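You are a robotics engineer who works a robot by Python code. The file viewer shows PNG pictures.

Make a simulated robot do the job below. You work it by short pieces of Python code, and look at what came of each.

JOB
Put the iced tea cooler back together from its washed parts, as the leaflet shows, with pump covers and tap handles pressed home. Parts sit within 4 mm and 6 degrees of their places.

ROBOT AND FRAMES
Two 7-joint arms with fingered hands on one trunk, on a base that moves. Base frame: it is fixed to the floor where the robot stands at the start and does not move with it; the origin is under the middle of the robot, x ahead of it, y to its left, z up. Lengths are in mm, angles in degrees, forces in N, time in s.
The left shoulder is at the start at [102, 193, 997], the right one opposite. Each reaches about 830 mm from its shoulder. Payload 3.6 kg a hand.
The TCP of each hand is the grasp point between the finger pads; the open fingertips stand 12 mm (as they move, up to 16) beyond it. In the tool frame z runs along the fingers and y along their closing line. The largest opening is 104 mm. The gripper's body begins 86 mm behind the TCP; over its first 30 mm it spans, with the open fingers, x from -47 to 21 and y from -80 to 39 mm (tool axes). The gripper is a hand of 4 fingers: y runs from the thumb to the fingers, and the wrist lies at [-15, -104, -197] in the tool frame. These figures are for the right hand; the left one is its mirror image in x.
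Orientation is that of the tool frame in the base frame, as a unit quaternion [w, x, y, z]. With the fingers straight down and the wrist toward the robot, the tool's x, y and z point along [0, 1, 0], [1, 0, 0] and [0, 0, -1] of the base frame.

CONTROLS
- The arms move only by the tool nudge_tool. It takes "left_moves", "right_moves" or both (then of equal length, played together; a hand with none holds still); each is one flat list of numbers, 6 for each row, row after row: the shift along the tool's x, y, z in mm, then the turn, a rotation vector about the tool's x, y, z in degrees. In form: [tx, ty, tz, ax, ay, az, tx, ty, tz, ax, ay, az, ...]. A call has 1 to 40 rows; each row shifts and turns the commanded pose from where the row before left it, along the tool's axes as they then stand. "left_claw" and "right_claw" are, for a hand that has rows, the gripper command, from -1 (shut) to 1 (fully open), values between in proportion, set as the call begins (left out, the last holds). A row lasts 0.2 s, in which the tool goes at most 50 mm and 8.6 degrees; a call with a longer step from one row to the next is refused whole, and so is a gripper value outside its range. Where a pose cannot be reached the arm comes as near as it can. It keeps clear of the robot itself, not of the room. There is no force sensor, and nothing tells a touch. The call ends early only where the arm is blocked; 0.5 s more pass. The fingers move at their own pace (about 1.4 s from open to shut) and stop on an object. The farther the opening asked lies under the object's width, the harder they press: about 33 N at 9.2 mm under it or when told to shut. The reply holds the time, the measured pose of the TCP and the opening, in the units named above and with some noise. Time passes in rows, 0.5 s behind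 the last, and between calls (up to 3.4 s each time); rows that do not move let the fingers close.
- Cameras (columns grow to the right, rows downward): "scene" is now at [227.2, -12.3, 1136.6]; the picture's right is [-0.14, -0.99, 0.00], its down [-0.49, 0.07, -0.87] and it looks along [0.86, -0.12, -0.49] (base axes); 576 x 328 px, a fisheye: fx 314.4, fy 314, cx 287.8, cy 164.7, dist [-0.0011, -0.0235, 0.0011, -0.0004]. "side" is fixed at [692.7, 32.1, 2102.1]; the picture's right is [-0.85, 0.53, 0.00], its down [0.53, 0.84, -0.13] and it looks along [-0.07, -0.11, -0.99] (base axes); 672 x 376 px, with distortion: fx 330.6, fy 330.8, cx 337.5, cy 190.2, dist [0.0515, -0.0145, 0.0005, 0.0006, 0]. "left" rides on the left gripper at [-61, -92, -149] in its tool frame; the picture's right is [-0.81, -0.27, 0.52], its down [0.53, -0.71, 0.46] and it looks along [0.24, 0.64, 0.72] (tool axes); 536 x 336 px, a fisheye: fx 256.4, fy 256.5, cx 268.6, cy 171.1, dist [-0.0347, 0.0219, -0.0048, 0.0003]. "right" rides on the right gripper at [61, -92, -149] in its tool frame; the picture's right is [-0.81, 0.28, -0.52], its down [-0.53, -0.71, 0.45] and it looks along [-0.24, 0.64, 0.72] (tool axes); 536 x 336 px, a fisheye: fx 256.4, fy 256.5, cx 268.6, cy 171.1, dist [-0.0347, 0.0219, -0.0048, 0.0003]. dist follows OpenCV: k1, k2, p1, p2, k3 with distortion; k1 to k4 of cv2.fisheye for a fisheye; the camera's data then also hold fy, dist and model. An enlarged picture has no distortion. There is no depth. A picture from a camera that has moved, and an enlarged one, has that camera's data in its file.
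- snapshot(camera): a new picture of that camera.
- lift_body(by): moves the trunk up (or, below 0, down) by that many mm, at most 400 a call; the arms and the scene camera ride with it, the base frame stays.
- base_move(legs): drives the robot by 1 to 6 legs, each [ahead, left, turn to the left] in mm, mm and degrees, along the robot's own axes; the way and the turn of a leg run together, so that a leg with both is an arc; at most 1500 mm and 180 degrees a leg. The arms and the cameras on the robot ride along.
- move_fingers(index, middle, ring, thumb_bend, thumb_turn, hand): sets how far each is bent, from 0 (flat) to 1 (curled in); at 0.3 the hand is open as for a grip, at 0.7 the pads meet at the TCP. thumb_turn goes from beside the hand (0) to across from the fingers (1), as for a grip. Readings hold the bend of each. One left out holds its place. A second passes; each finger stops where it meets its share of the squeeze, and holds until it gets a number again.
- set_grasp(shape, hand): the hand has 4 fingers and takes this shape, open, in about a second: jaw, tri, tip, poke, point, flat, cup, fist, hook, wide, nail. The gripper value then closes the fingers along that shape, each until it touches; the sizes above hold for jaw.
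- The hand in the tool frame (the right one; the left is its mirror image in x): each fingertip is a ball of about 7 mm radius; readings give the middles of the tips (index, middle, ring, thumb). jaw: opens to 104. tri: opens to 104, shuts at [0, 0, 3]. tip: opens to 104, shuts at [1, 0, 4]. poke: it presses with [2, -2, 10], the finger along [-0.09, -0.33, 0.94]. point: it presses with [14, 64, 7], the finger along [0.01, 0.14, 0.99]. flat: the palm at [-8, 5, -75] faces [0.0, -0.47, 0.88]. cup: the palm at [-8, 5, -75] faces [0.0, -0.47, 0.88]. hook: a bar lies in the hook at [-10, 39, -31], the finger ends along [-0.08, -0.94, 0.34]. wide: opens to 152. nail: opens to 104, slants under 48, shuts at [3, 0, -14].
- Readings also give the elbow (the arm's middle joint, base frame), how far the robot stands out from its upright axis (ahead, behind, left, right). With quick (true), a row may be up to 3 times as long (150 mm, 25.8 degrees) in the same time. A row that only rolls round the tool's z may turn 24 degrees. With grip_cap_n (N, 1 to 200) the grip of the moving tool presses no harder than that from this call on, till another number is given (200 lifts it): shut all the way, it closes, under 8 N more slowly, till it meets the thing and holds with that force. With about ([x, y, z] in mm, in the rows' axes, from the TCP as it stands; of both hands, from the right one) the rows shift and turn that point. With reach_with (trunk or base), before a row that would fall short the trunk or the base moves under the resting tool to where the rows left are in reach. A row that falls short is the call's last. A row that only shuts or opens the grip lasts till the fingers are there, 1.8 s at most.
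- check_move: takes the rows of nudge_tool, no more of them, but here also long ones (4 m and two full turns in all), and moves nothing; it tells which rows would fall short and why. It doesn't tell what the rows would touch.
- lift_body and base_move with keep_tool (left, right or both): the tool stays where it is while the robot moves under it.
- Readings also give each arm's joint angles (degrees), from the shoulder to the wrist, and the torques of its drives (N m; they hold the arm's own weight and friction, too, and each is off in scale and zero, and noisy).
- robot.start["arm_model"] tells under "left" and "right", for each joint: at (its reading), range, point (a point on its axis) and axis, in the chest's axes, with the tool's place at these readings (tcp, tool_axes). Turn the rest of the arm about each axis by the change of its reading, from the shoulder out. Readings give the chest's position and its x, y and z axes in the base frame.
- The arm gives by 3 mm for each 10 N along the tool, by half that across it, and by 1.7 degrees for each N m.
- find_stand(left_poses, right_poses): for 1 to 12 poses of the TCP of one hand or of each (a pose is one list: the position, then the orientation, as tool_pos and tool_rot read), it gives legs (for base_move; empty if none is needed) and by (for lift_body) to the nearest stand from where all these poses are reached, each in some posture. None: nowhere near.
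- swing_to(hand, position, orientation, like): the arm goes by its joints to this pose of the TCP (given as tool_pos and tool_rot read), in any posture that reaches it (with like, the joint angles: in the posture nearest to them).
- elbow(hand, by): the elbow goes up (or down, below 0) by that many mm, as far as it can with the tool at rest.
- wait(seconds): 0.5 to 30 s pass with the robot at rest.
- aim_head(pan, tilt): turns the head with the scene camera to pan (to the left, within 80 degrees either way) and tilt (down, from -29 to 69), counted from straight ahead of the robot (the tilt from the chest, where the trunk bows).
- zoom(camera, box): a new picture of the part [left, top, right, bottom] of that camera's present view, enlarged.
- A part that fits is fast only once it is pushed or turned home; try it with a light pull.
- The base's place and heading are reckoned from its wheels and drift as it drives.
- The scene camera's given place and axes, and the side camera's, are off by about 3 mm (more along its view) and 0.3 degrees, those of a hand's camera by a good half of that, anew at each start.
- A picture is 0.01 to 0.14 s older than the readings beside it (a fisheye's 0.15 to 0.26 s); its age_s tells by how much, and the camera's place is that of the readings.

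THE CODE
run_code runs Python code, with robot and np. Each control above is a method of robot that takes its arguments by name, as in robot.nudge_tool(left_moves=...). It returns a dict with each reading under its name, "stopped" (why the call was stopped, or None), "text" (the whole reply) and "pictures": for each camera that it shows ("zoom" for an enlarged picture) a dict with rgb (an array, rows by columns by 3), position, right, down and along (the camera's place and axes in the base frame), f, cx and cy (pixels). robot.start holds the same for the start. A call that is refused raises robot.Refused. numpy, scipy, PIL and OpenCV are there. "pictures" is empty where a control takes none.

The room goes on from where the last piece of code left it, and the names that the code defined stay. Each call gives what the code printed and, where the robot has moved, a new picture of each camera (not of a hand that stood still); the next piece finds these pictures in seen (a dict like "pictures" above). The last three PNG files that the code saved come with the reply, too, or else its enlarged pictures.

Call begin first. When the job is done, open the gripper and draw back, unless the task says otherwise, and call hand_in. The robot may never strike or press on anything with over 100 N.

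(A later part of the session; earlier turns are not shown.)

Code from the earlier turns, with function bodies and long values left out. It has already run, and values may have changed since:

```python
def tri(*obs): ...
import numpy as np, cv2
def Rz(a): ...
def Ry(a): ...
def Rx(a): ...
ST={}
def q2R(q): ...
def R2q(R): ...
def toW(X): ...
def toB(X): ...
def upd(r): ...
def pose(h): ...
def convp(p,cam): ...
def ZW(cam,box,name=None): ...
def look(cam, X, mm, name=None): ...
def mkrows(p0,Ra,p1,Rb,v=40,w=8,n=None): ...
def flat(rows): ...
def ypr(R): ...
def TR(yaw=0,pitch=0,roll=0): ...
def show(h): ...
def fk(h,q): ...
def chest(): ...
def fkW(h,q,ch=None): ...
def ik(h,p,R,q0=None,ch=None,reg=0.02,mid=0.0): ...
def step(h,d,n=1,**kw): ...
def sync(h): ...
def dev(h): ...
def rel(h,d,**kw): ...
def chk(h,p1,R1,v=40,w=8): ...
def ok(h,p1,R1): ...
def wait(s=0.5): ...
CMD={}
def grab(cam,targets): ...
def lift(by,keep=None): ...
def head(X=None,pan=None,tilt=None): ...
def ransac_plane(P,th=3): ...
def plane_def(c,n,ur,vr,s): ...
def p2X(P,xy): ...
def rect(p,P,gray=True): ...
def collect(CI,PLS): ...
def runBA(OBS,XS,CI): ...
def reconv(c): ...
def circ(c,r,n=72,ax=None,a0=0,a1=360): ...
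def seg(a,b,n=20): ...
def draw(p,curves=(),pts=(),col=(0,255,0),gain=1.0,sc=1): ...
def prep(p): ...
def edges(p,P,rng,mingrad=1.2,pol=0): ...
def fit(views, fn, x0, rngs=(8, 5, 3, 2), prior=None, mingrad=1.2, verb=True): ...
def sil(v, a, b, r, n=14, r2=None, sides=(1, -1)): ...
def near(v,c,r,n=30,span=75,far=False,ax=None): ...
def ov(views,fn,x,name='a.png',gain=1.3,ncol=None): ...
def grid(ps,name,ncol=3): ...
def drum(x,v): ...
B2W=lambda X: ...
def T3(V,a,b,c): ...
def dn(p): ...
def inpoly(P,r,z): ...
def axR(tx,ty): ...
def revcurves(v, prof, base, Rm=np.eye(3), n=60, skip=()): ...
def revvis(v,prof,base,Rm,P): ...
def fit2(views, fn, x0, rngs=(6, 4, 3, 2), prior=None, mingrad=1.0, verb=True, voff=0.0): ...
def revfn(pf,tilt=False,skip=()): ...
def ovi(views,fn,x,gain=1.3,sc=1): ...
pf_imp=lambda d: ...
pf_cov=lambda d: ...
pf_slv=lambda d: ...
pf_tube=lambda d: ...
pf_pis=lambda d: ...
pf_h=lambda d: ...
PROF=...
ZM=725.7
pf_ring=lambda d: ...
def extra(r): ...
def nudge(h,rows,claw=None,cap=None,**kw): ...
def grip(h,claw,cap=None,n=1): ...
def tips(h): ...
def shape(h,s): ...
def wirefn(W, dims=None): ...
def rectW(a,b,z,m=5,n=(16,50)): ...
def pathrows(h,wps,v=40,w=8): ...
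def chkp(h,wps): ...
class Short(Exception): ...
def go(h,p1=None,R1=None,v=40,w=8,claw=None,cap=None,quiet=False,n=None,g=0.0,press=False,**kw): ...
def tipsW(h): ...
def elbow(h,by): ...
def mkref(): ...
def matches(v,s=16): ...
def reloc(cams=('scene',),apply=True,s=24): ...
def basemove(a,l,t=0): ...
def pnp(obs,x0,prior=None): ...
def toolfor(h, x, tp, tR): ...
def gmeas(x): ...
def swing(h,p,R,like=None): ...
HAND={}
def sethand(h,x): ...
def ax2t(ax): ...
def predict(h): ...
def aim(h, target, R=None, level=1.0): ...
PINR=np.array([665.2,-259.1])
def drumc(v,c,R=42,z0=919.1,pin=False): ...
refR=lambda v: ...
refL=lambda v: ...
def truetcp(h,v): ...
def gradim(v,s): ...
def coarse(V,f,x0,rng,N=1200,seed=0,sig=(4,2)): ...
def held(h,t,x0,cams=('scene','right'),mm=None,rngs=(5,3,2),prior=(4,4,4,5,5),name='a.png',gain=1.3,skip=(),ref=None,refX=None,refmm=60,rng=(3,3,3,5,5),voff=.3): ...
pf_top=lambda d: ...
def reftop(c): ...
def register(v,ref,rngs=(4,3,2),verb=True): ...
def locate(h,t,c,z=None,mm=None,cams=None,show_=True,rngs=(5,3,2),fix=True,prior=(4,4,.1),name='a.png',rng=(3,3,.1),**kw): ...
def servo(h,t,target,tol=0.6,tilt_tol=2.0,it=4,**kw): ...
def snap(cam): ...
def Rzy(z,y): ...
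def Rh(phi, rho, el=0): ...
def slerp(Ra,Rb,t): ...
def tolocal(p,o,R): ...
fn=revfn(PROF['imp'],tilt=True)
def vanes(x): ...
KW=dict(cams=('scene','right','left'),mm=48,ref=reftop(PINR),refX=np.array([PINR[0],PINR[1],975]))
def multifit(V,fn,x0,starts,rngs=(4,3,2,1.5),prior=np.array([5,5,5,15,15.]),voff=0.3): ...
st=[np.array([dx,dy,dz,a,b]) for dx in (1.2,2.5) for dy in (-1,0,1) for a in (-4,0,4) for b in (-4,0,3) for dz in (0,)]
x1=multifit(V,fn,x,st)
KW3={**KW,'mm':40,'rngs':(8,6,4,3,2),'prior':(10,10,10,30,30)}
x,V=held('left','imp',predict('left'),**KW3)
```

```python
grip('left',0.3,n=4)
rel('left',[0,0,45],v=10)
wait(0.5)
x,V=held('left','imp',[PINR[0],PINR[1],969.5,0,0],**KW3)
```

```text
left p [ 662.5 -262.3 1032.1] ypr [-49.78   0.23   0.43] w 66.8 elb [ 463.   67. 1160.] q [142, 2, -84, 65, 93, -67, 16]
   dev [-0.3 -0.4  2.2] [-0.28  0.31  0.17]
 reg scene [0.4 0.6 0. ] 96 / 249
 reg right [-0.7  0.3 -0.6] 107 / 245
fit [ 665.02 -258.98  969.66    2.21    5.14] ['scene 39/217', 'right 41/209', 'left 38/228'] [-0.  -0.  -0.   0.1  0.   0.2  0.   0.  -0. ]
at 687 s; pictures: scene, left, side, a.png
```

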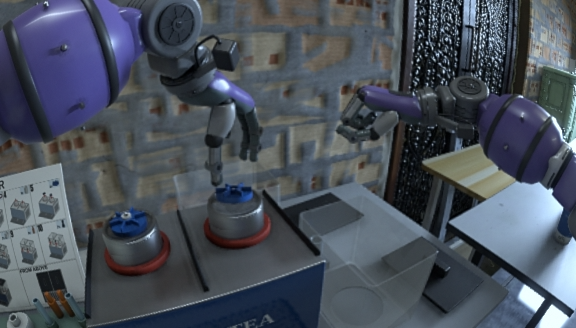

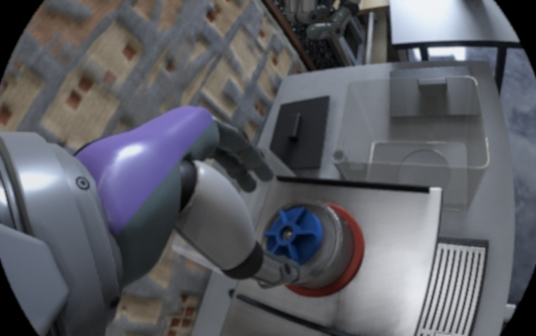

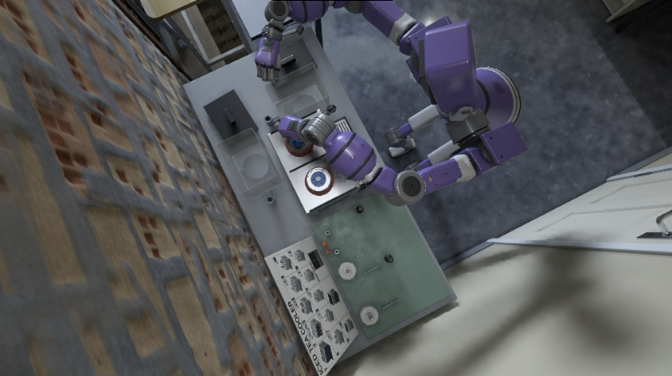

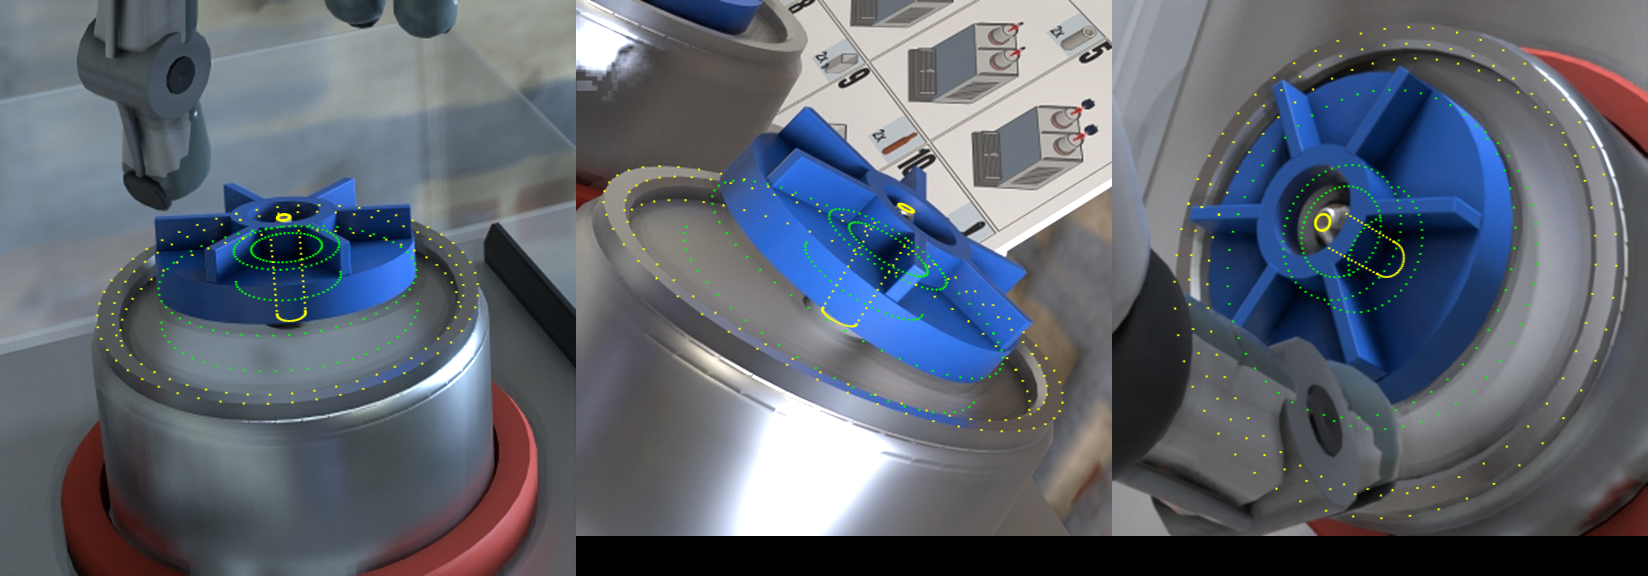

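```python
x,V=held('left','imp',[PINR[0]-1,PINR[1],977,2,9],rng=(2,2,3,8,8),**KW3)
print(axR(x[3],x[4]) if 'axR' in globals() else '')
```

```text
reg scene [0.4 0.6 0. ] 91 / 249
 reg right [-0.7  0.2 -0.6] 107 / 245
fit [ 664.88 -258.9   977.79    4.1    11.14] ['scene 145/209', 'right 148/208', 'left 142/223'] [-0.  -0.   0.   0.1 -0.1 -0.1 -0.   0.6 -0.1]
[[ 0.98  0.01  0.19]
 [ 0.01  1.   -0.07]
 [-0.19  0.07  0.98]]
at 687 s; pictures: a.png
```

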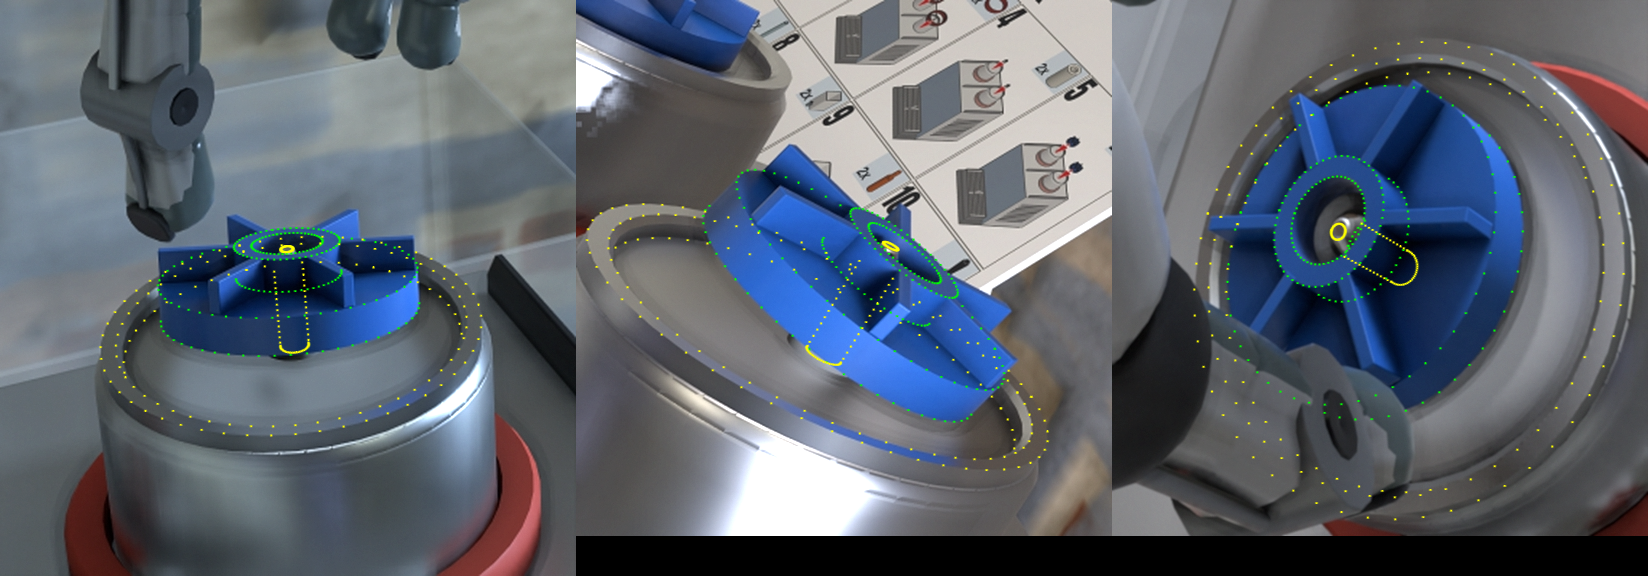

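```python
sync('left')
Rt=CMD['left'][1]
th=Rt@tips('left')[3]
tp=np.array([PINR[0]-0.94*21,PINR[1]+0.35*21,0])
go('left',[tp[0]-th[0],tp[1]-th[1],1012],Rt,v=8,g=0.5)
go('left',[tp[0]-th[0],tp[1]-th[1],997],Rt,v=1.5,press=True)
wait(0.5)
ps=[look(cn,[PINR[0],PINR[1],980],45) for cn in ('scene','right','left')]
grid(ps,'a.png',3)
```

```text
left p [ 673.  -282.4 1012.1] ypr [-49.78   0.3    0.57] w 66.8 elb [ 462.   44. 1153.] q [139, -2, -86, 60, 92, -65, 14]
   dev [0.6 1.7 0.1] [0. 0. 0.]
left p [ 671.8 -283.3  995. ] ypr [-49.78   0.3    0.57] w 66.9 elb [ 466.   49. 1142.] q [138, -2, -87, 61, 90, -64, 16]
   dev [-0.6  0.9 -2. ] [0. 0. 0.]
at 691 s; pictures: scene, left, side, a.png
```

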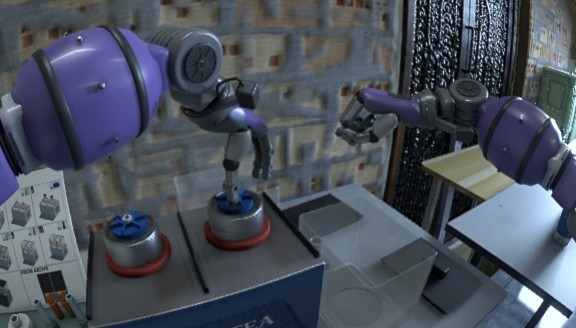

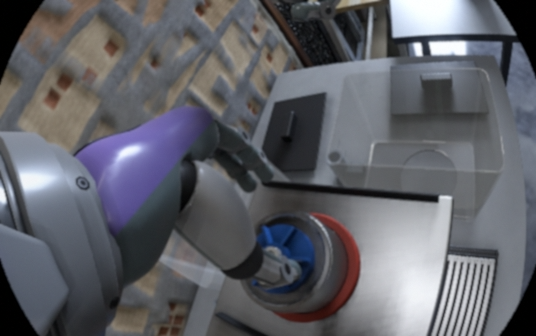

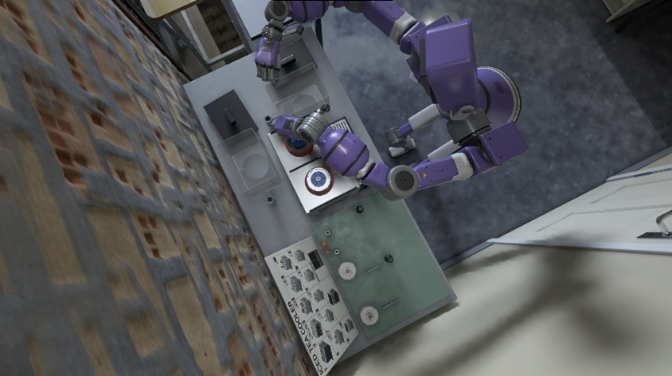

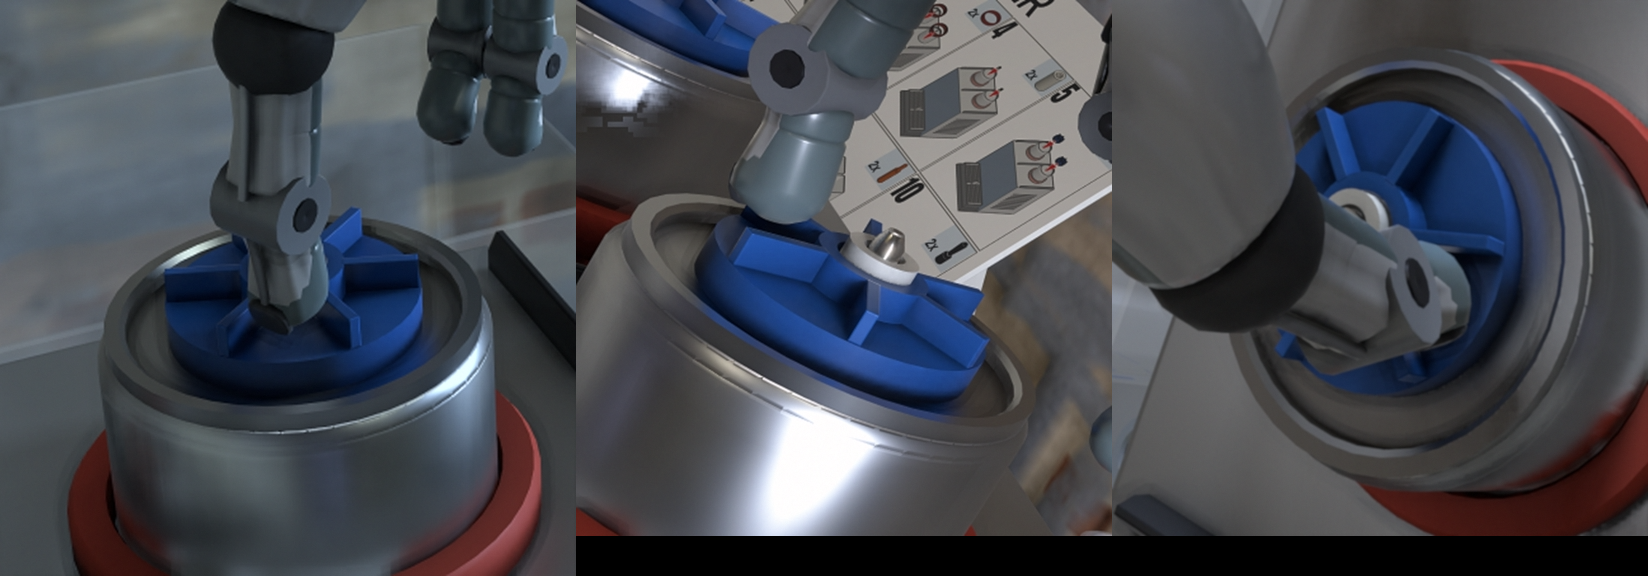

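```python
rel('left',[0,0,50],v=10)
wait(0.5)
x,V=held('left','imp',[PINR[0],PINR[1],969.3,0,0],name='b.png',**KW3)
go('left',[665,-30,1045],TR(-35,0,0),quiet=True,claw=0.0)
go('left',[690,235,1000],TR(-20,0,0),quiet=True)
go('left',[717.5,243,815],TR(-20,0,0),v=30,g=0.6)
head(np.array([717,243,755.]))
wait(0.5)
c=locate('left','cov',(717.5,243.0),mm=55,cams=('scene','left'),fix=False)
```

```text
left p [ 671.7 -284.4 1044.6] ypr [-49.78   0.34   0.46] w 66.9 elb [ 454.   32. 1165.] q [142, -4, -82, 55, 93, -69, 12]
   dev [-0.7 -0.3 -2.4] [-0.04  0.11  0.  ]
 reg scene [ 0.2  0.6 -0. ] 129 / 249
 reg right [-0.6  0.5 -0.6] 111 / 245
fit [ 665.09 -259.01  969.2    -0.1    -0.08] ['scene 115/216', 'right 113/209', 'left 114/232'] [ 0.  -0.   0.   0.2 -0.1 -0.  -0.3  0.2 -0.1]
left p [717.3 243.  812.5] ypr [-20.06   0.18  -0.29] w 52.3 elb [ 342.  339. 1047.] q [118, 60, -90, 75, 93, -46, -7]
   dev [-0.2 -0.  -2.5] [-0.21  0.27 -0.06]
fit [717.3  243.32 725.65] ['scene 235/348', 'left 246/393'] [ 0.  -0.   0.1 -0.5  0.2  1.4]
 true-cmd [ 1.  -0.6  0.4] read-cmd [-0.4 -0.1 -0.6]
at 702 s; pictures: scene, left, side, b.png, a.png
```

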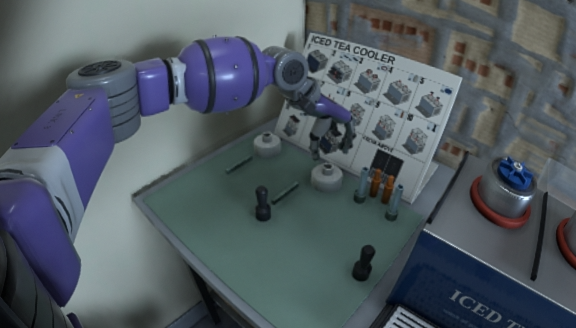

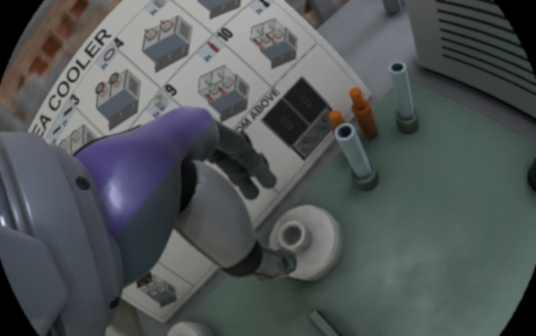

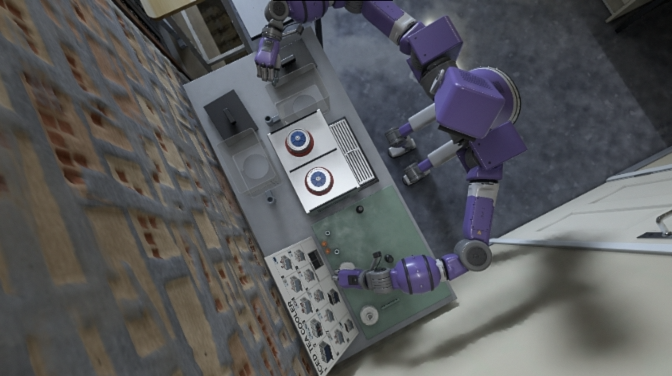

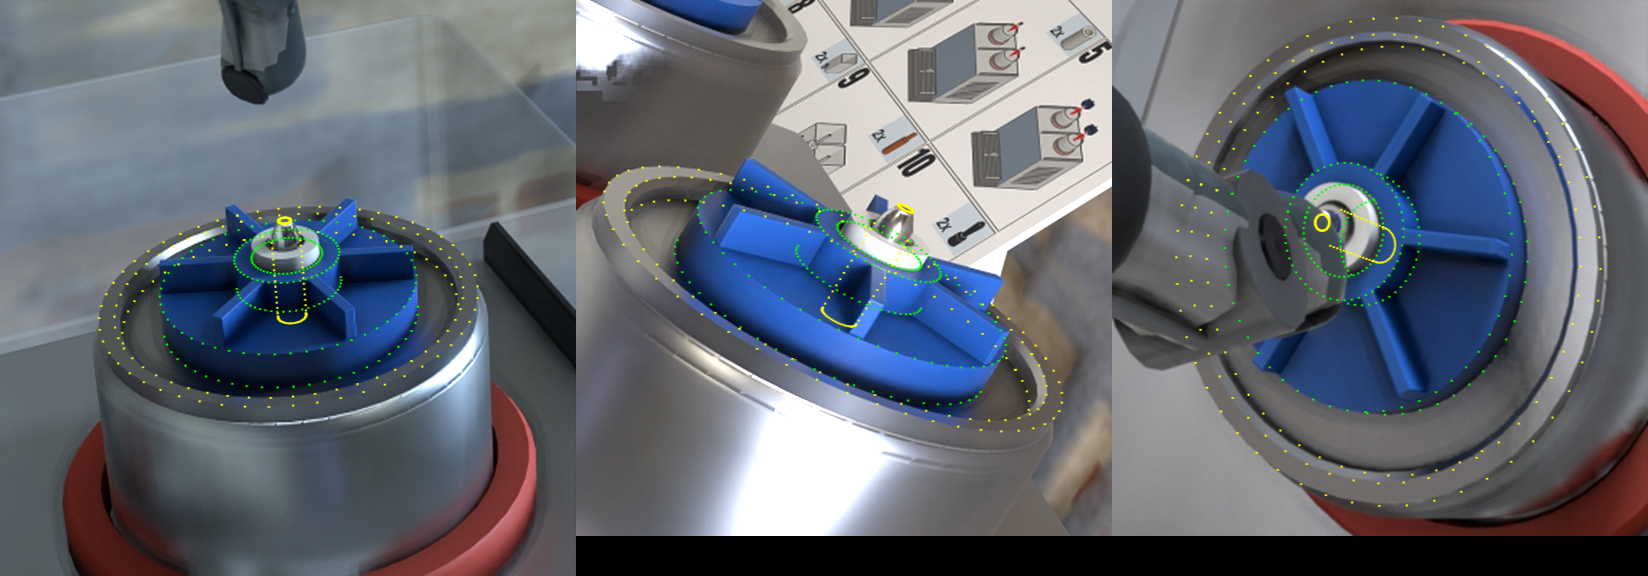

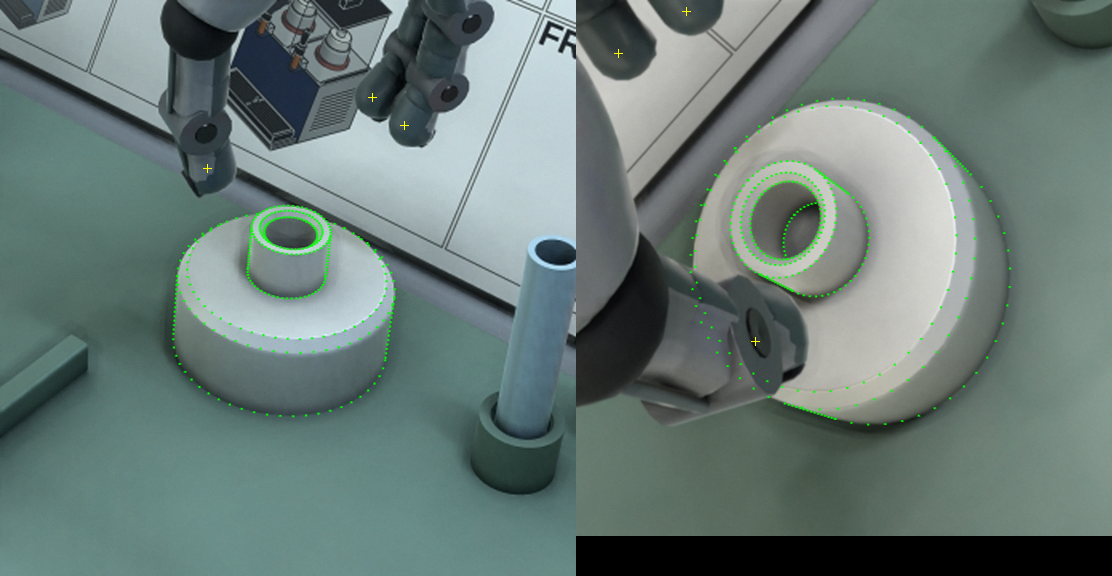

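```python
def pick(h,t,c,z,R,op,cl,cap,up=12,mm=55,cams=('scene',),off=(0,0),zb=None):
    zb=ZM if zb is None else zb
    sync(h)
    go(h,[c[0]+off[0],c[1]+off[1],z+22],R,v=15,claw=op,g=0.6,quiet=True)
    go(h,[c[0]+off[0],c[1]+off[1],z],R,v=5,press=True,quiet=True)
    grip(h,cl,cap=cap,n=6)
    show(h); print(tips(h).round(1).tolist())
    rel(h,[0,0,up],v=4,quiet=True)
    wait(0.5)
    x,V=held(h,t,[c[0],c[1],zb+up-1,0,0],cams=tuple(cams)+(h,),mm=mm,voff=0.7,rngs=(8,6,4,3,2),prior=(10,10,10,30,30))
    show(h); sethand(h,x); print(HAND[h])
    return x
x=pick('left','cov',c,767.7,TR(-20,0,0),-0.25,-1,14)
```

```text
left p [716.1 243.  767.4] ypr [-20.12  -0.22   0.13] w 17.1 elb [ 344.  332. 1031.] q [114, 59, -93, 73, 93, -40, -8]
[[-8.8, 11.5, 3.5], [8.4, 14.6, 3.2], [24.7, -6.0, -63.4], [0.0, -18.9, 2.8]]
fit [718.27 244.47 736.2   -0.46   0.02] ['scene 228/347', 'left 211/388'] [-0.1  0.  -0.   0.7 -0.5  0.3]
left p [716.9 243.3 779.4] ypr [-20.12  -0.22   0.13] w 17.1 elb [ 341.  338. 1037.] q [115, 59, -93, 74, 93, -41, -8]
(array([ 1.42,  0.52, 43.5 ]), array([ 0.01, -0.  , -1.  ]))
at 708 s; pictures: scene, left, side, a.png
```

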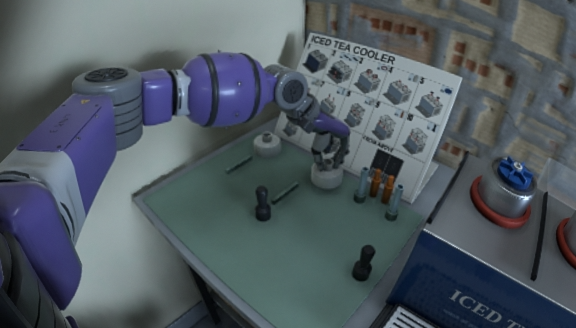

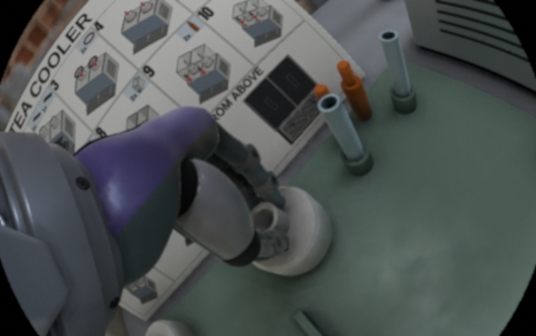

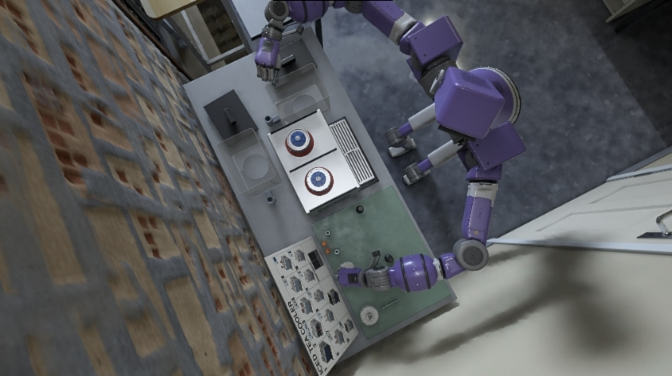

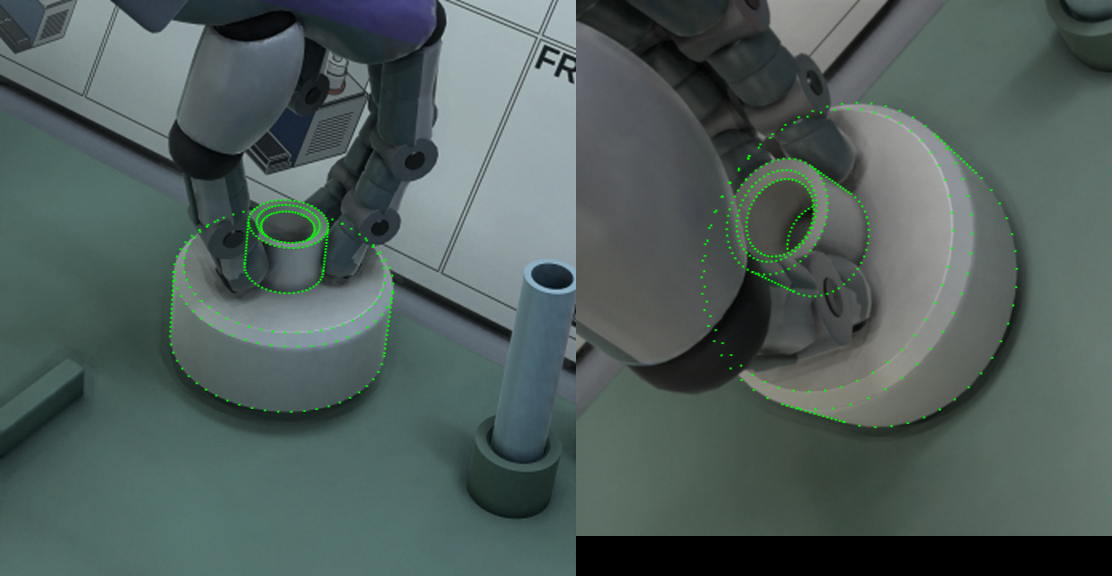

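```python
Ri=CMD['left'][1]
go('left',[705,245,890],Ri,v=22,quiet=True)
go('left',[670,200,1062],Ri,v=28,quiet=True); print(ST['left_gripper_width'])
go('left',[665,-30,1062],TR(-35,0,0),v=30,quiet=True); print(ST['left_gripper_width'])
go('left',[663.5,-260,1055],TR(-50,0,0),v=30,g=0.6)
head(np.array([PINR[0],PINR[1],995]))
wait(0.5)
KC=dict(cams=('scene','right','left'),mm=62,ref=reftop(PINR),refX=np.array([PINR[0],PINR[1],975]),rngs=(8,6,4,3,2),prior=(10,10,10,30,30))
x,V=held('left','cov',predict('left'),**KC)
sethand('left',x); print(HAND['left'])
```

```text
16.7
15.9
left p [ 661.9 -258.8 1053.2] ypr [-50.04   0.29  -0.15] w 16.0 elb [ 458.   63. 1171.] q [144, 2, -84, 62, 96, -68, 14]
   dev [-1.6  1.2 -1.8] [ 0.12  0.3  -0.04]
 reg scene [0.2 0.6 0. ] 79 / 249
 reg right [-0.6  0.5 -0.6] 107 / 245
fit [ 663.61 -258.69 1010.2    -0.42    0.44] ['scene 168/330', 'right 157/302', 'left 184/388'] [-0.  -0.1 -0.   0.   0.   0.1  0.2  0.6  0. ]
(array([ 1.31,  0.37, 43.72]), array([ 0.01, -0.  , -1.  ]))
at 719 s; pictures: scene, left, side, a.png
```

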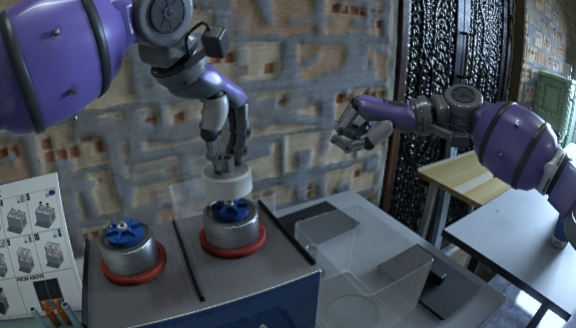

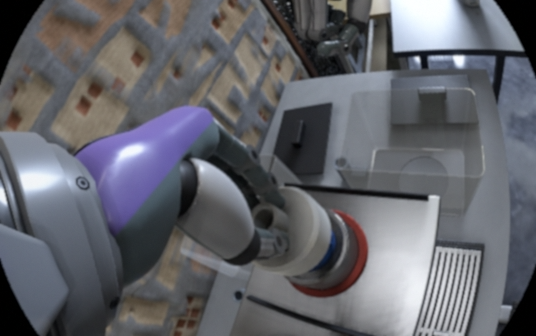

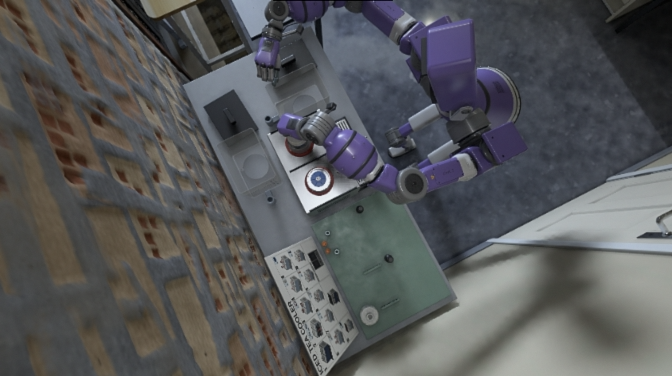

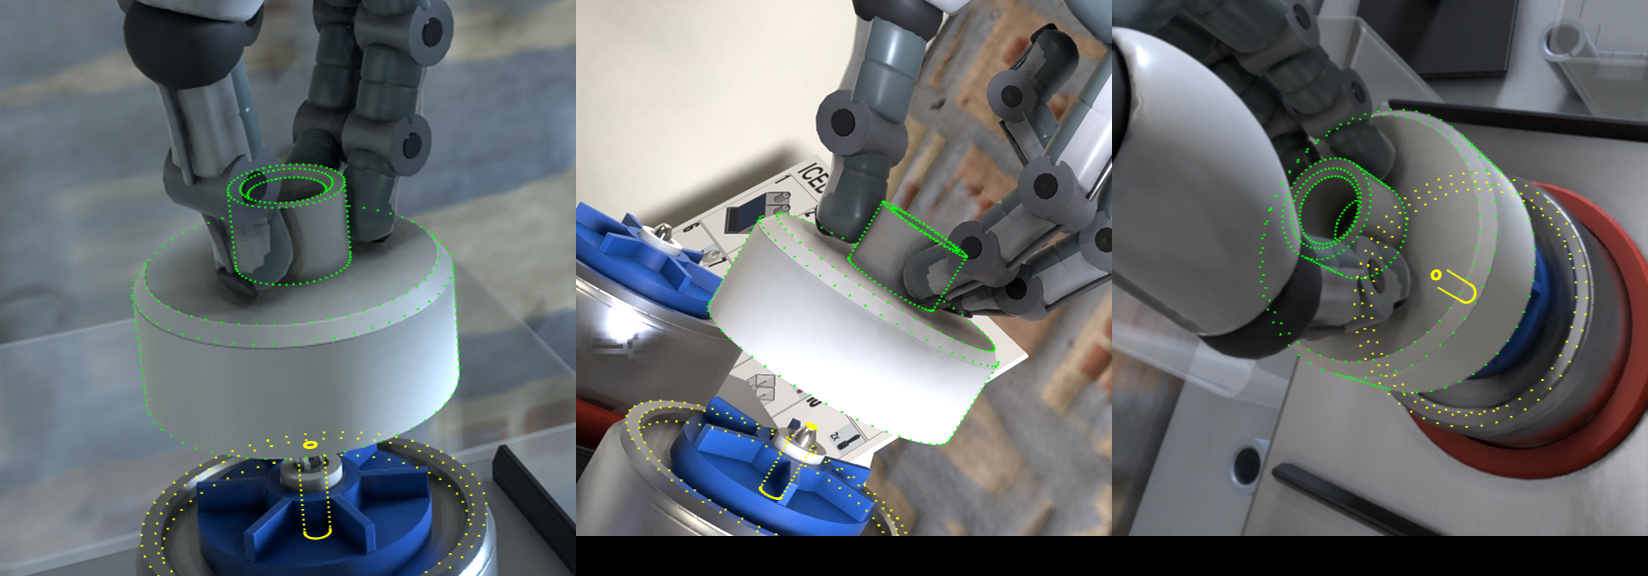

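```python
def getoffs(V):
    o={}
    for v in V:
        cn=v['cam']
        p=look(cn,np.array(v['position'])+300*np.array(v['along']),50)
        o[cn]=np.array(v['position'])-np.array(p['position'])
    return o
OFF=getoffs(V); print(OFF)
def held2(h,t,x0,cams,mm,offs,name='a.png',rng=(2,2,2,4,4),voff=0.3,rngs=(8,6,4,3,2),prior=(10,10,10,30,30),gain=1.3,extra=None,skip=()):
    pf=PROF[t]; H=max(z for r,z in pf); x0=np.array(x0,float)
    V=[]
    for cn in cams:
        p=look(cn,x0[:3]+[0,0,H/2],mm); p=dict(p); p['position']=np.array(p['position'])+offs.get(cn,0); V.append(p)
    f=revfn(pf,tilt=True,skip=skip)
    x=coarse(V,f,x0,np.array(rng,float))
    x=fit2(V,f,x,rngs=rngs,prior=np.array(prior,float),voff=voff)
    ims=ovi(V,f,x,gain=gain)
    grid(ims,name,3)
    return x,V
OFF.pop('left')
def servo2(h,t,target,tol=0.5,it=4,level=1.0,**kw):
    for i in range(it):
        p,R=aim(h,np.array(target,float),level=level)
        go(h,p,R,v=6,quiet=True,press=True); wait(0.5)
        x,V=held2(h,t,predict(h),**kw); sethand(h,x)
        if np.linalg.norm(x[:2]-np.array(target[:2]))<tol and np.hypot(x[3],x[4])<1.5: break
    return x
K2=dict(cams=('scene','right','left'),mm=55,offs=OFF)
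x=servo2('left','cov',[PINR[0],PINR[1],992],it=1,**K2)
x=servo2('left','cov',[PINR[0],PINR[1],977.5],**K2)
```

```text
{'scene': array([-0.16, -0.65, -0.02]), 'right': array([ 0.63, -0.48,  0.55]), 'left': array([0., 0., 0.])}
fit [ 665.43 -259.09  992.4     0.06    0.17] ['scene 181/330', 'right 167/317', 'left 194/388'] [-0.  -0.  -0.  -0.1  0.2  0.1  0.3  0.1 -0.1]
fit [ 666.56 -259.72  977.38   -0.22   -0.42] ['scene 167/334', 'right 168/319', 'left 187/388'] [ 0.  -0.   0.   0.3 -0.1  0.  -0.4  0.4 -0.4]
fit [ 664.36 -259.28  977.65    0.6     0.49] ['scene 178/332', 'right 173/319', 'left 181/388'] [ 0.   0.   0.  -0.   0.1  0.1 -0.2 -0.4 -0.3]
fit [ 665.22 -258.45  977.47    0.34   -0.05] ['scene 174/333', 'right 172/319', 'left 199/388'] [ 0.   0.   0.   0.2 -0.1  0.1 -0.3 -0.1 -0.2]
fit [ 664.56 -258.82  977.32   -0.11    0.21] ['scene 176/333', 'right 174/319', 'left 192/388'] [-0.   0.  -0.  -0.1  0.1  0.1  0.3 -0.6  0.3]
at 725 s; pictures: scene, left, side, a.png
```

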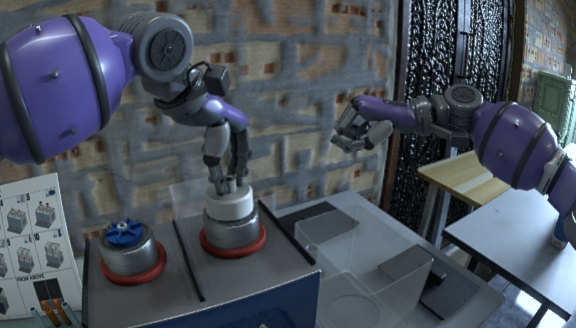

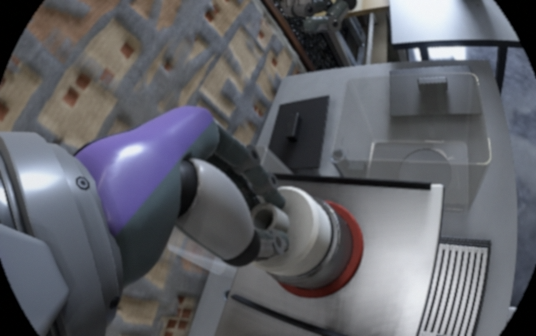

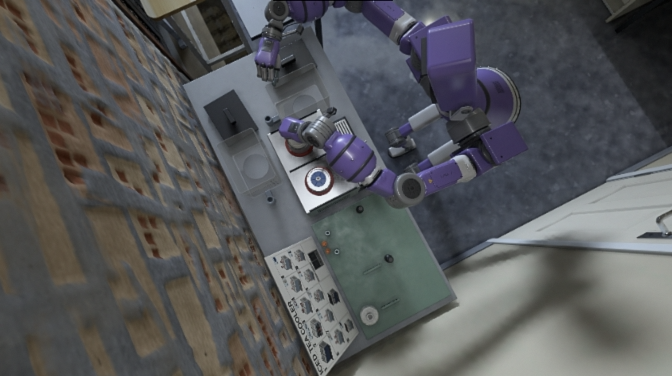

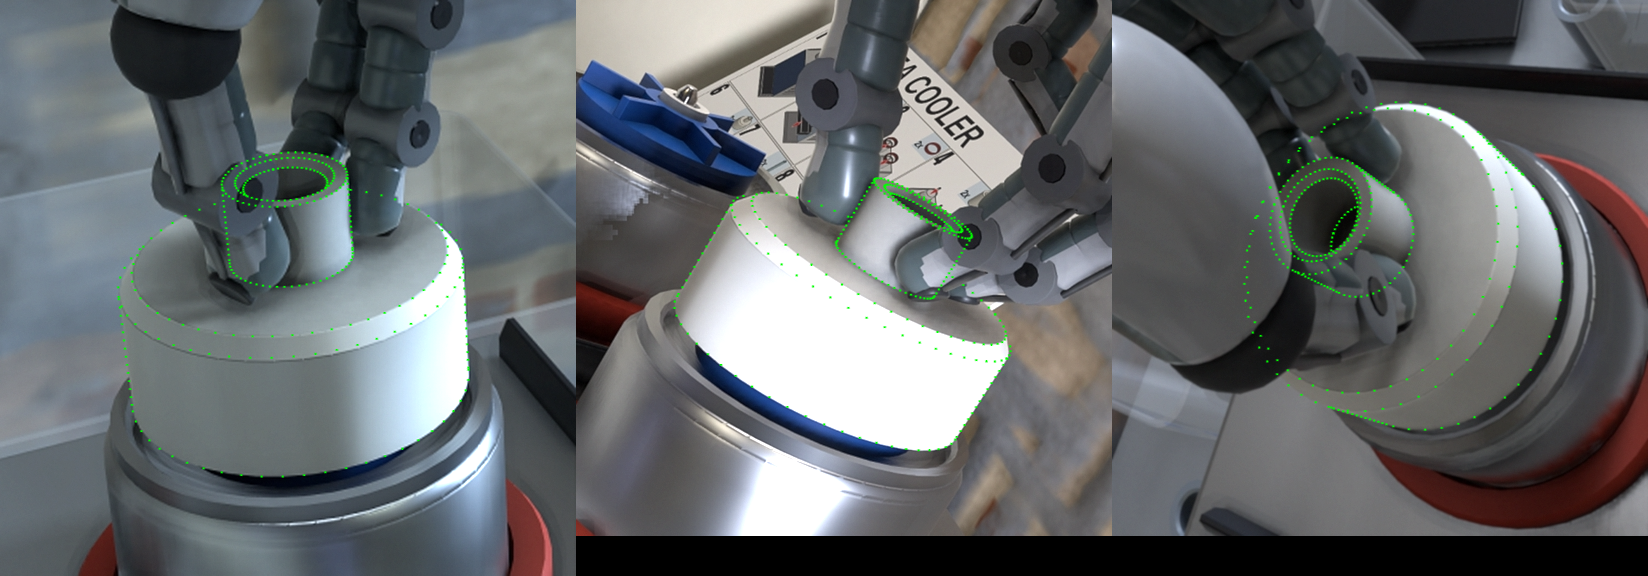

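```python
def step(h,t,d,**kw):
    rel(h,d,v=1.0,press=True,quiet=True); wait(0.5)
    pr=predict(h)
    x0=pr.copy(); x0[2]=max(pr[2],kw.pop('zmin',-1e9))
    x,V=held2(h,t,x0,**kw)
    print('  pred',pr.round(1),'dev',dev(h)[0].round(1),'w',ST[h+'_gripper_width'],'tq',np.round(ST[h+'_joint torques'],1))
    return x
for dz in (-4,-3,-2.5):
    x=step('left','cov',[0.15,-0.05,dz],zmin=969.5,**K2)
```

```text
fit [ 664.25 -258.75  973.89    0.33    0.37] ['scene 172/333', 'right 176/321', 'left 176/388'] [-0.  -0.  -0.1 -0.2  0.1  0.1  0.7  0.2  0.5]
  pred [ 664.7 -258.9  973.3   -0.1    0.2] dev [ 0.3 -1.1  0.3] w 17.0 tq [17.5  3.1  6.6 -0.4 -0.1  0.5  0.2]
fit [ 664.53 -258.86  970.45    0.33    0.45] ['scene 154/333', 'right 164/321', 'left 182/388'] [ 0.   0.  -0.   0.  -0.   0.1 -0.1 -0.3 -0.1]
  pred [ 664.9 -258.9  970.3   -0.1    0.2] dev [-0.4 -1.7  0.6] w 16.2 tq [17.5  3.1  6.2 -0.3 -0.   0.5  0.2]
fit [ 665.05 -259.2   969.19   -0.08    0.15] ['scene 162/334', 'right 156/321', 'left 186/388'] [ 0.   0.   0.   0.2 -0.1 -0.  -0.4  0.  -0.4]
  pred [ 665.  -259.   967.8   -0.1    0.2] dev [-0.1 -1.5  0.8] w 15.8 tq [16.8  2.4  5.7  0.3 -0.   0.3  0.2]
at 729 s; pictures: scene, left, side, a.png
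```

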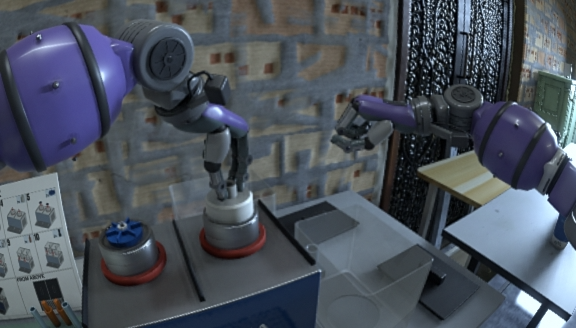

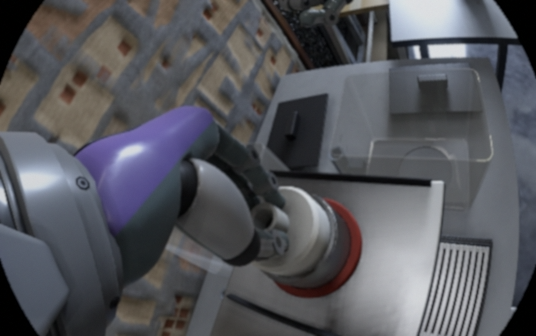

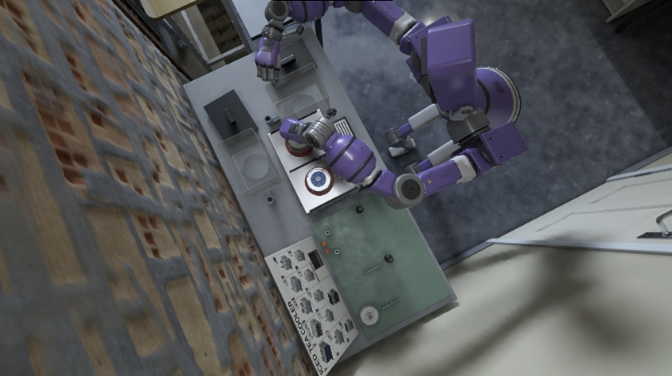

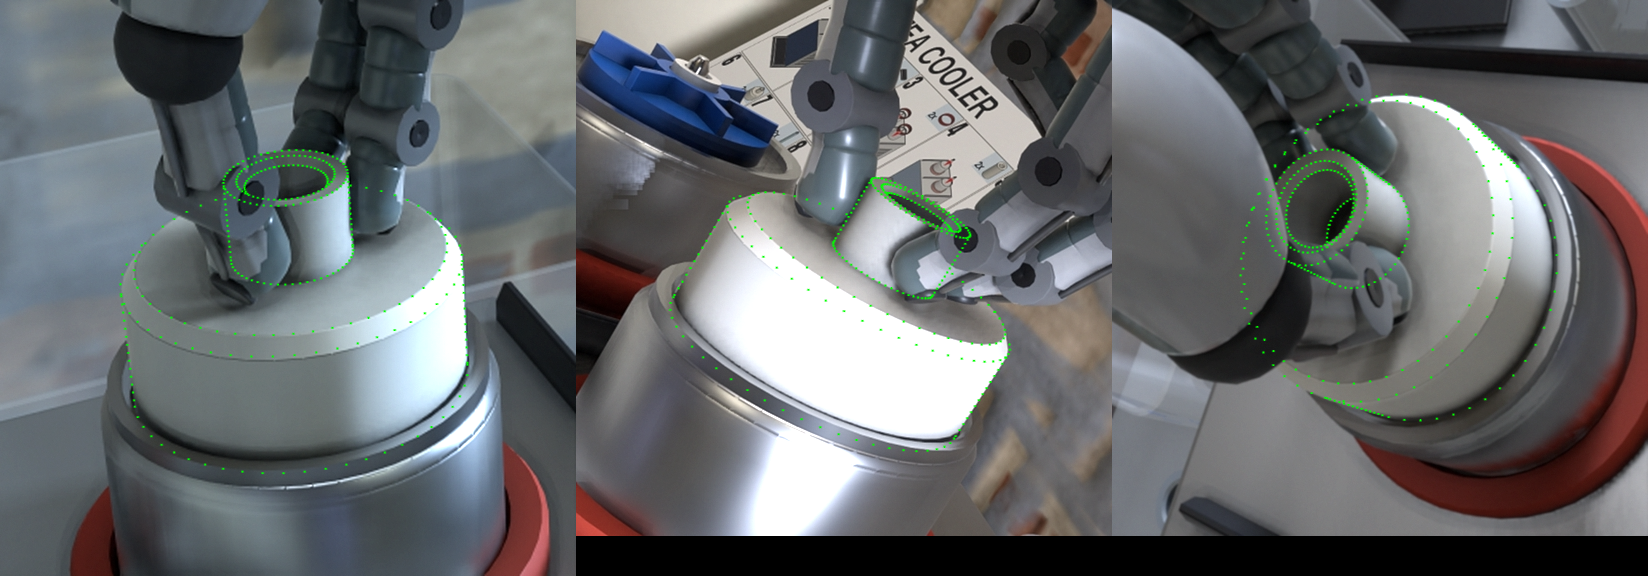

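```python
for dz in (-4,-3,-3):
    x=step('left','cov',[0,0,dz],zmin=969.0,**K2)
    print(tips('left').round(1).tolist())
```

```text
left p [ 663.5 -261.6 1012.8] ypr [-49.89  -0.62   0.05] w 16.5 elb [ 464.   73. 1150.] q [140, 4, -86, 68, 92, -64, 17]
   dev [ 0.2 -2.1  5.5] [-0.17  0.02  0.12]
fit [ 665.08 -259.31  969.37   -0.12    0.11] ['scene 146/334', 'right 158/321', 'left 183/388'] [-0.   0.  -0.  -0.1  0.1  0.1  0.4 -0.3  0.4]
  pred [ 665.  -259.   963.8   -0.1    0.2] dev [ 0.1 -1.9  5.4] w 16.5 tq [13.7  3.3  3.7  0.5 -0.  -0.3  0.1]
[[-8.7, 11.1, 4.4], [10.1, 13.8, 2.9], [24.6, -3.5, -65.6], [0.1, -17.4, 3.2]]
left p [ 663.3 -261.3 1012.6] ypr [-50.04  -0.72   0.02] w 16.5 elb [ 465.   76. 1153.] q [140, 4, -86, 68, 91, -64, 18]
   dev [ 0.  -1.8  8.3] [-0.27 -0.03 -0.02]
fit [ 664.38 -258.91  969.91   -0.22   -0.06] ['scene 147/334', 'right 73/321', 'left 163/388'] [ 0.  -0.   0.  -0.2 -0.1 -0.6  0.1  0.1  0.3]
  pred [ 665.  -259.   960.8   -0.1    0.2] dev [ 0.  -1.7  8.3] w 16.5 tq [10.6  2.   1.3  0.9  0.1 -0.9  0. ]
[[-8.7, 11.1, 4.4], [10.2, 15.1, 2.3], [24.6, -3.5, -65.6], [0.1, -17.4, 3.2]]
left p [ 663.  -261.  1011.7] ypr [-49.93  -0.72   0.02] w 16.6 elb [ 464.   78. 1149.] q [139, 4, -86, 68, 91, -64, 18]
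   dev [-0.3 -1.6 10.4] [-0.27 -0.03  0.09]
fit [ 666.28 -259.48  968.92   -0.14   -0.15] ['scene 156/334', 'right 69/321', 'left 139/388'] [ 0.  -0.   0.  -0.2  0.2 -0.   0.1  0.  -0.1]
  pred [ 665.  -259.   957.8   -0.1    0.2] dev [-0.3 -1.6 10.4] w 16.6 tq [ 8.6  1.1 -0.1  1.6  0.5 -1.   0.1]
[[-8.7, 11.1, 4.4], [10.2, 15.1, 2.3], [24.6, -3.5, -65.6], [0.2, -16.9, 2.0]]
at 733 s; pictures: scene, side, a.png
```

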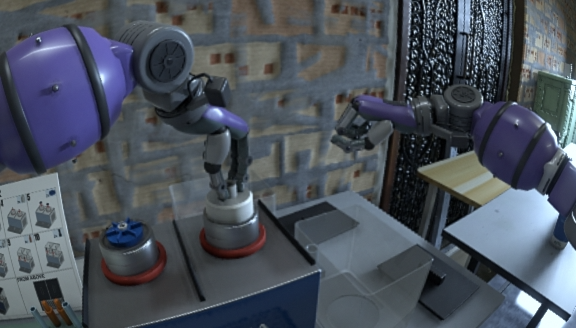

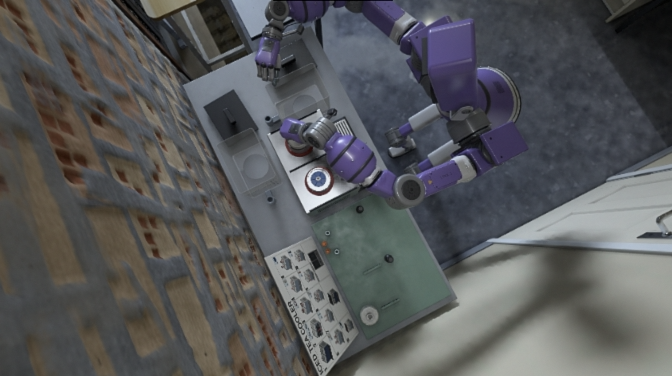

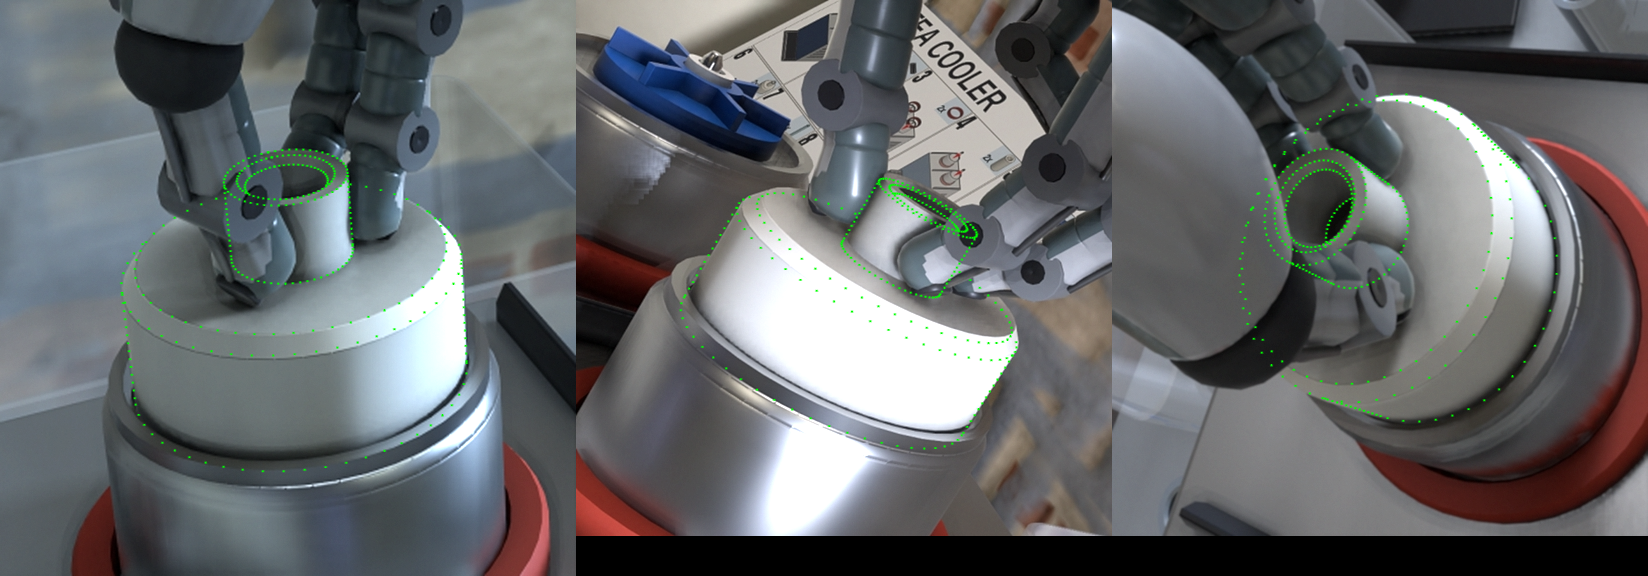

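```python
for dz in (10.5,1.5,1.5):
    x=step('left','cov',[0,0,dz],zmin=969.0,**K2)
```

```text
fit [ 665.62 -259.25  969.48   -0.24   -0.13] ['scene 154/334', 'right 100/321', 'left 157/388'] [ 0.1  0.   0.1 -0.8  0.1 -1.1  0.1 -0.3  0. ]
  pred [ 665.  -259.   968.3   -0.1    0.2] dev [ 0.6 -1.3  0.2] w 16.2 tq [17.3  4.8  6.  -0.6 -0.6  0.3  0.1]
fit [ 665.37 -259.12  969.69   -0.15   -0.1 ] ['scene 140/334', 'right 122/321', 'left 172/388'] [ 0.1  0.   0.1 -0.9  0.1 -1.2  0.2 -0.3  0. ]
  pred [ 665.  -259.   969.8   -0.1    0.2] dev [ 0.5 -1.6 -0.9] w 16.1 tq [18.7  4.1  6.8 -1.1 -0.4  0.9  0.2]
fit [ 666.23 -259.36  970.9    -0.07    0.13] ['scene 76/334', 'right 142/321', 'left 190/388'] [ 0.   0.   0.  -0.  -0.  -0.1 -0.  -0.  -0. ]
  pred [ 665.  -259.   971.3   -0.1    0.2] dev [ 0.5 -1.1 -0.9] w 15.9 tq [20.2  4.7  8.5 -1.1 -0.6  1.2  0.2]
at 739 s; pictures: scene, side, a.png
```

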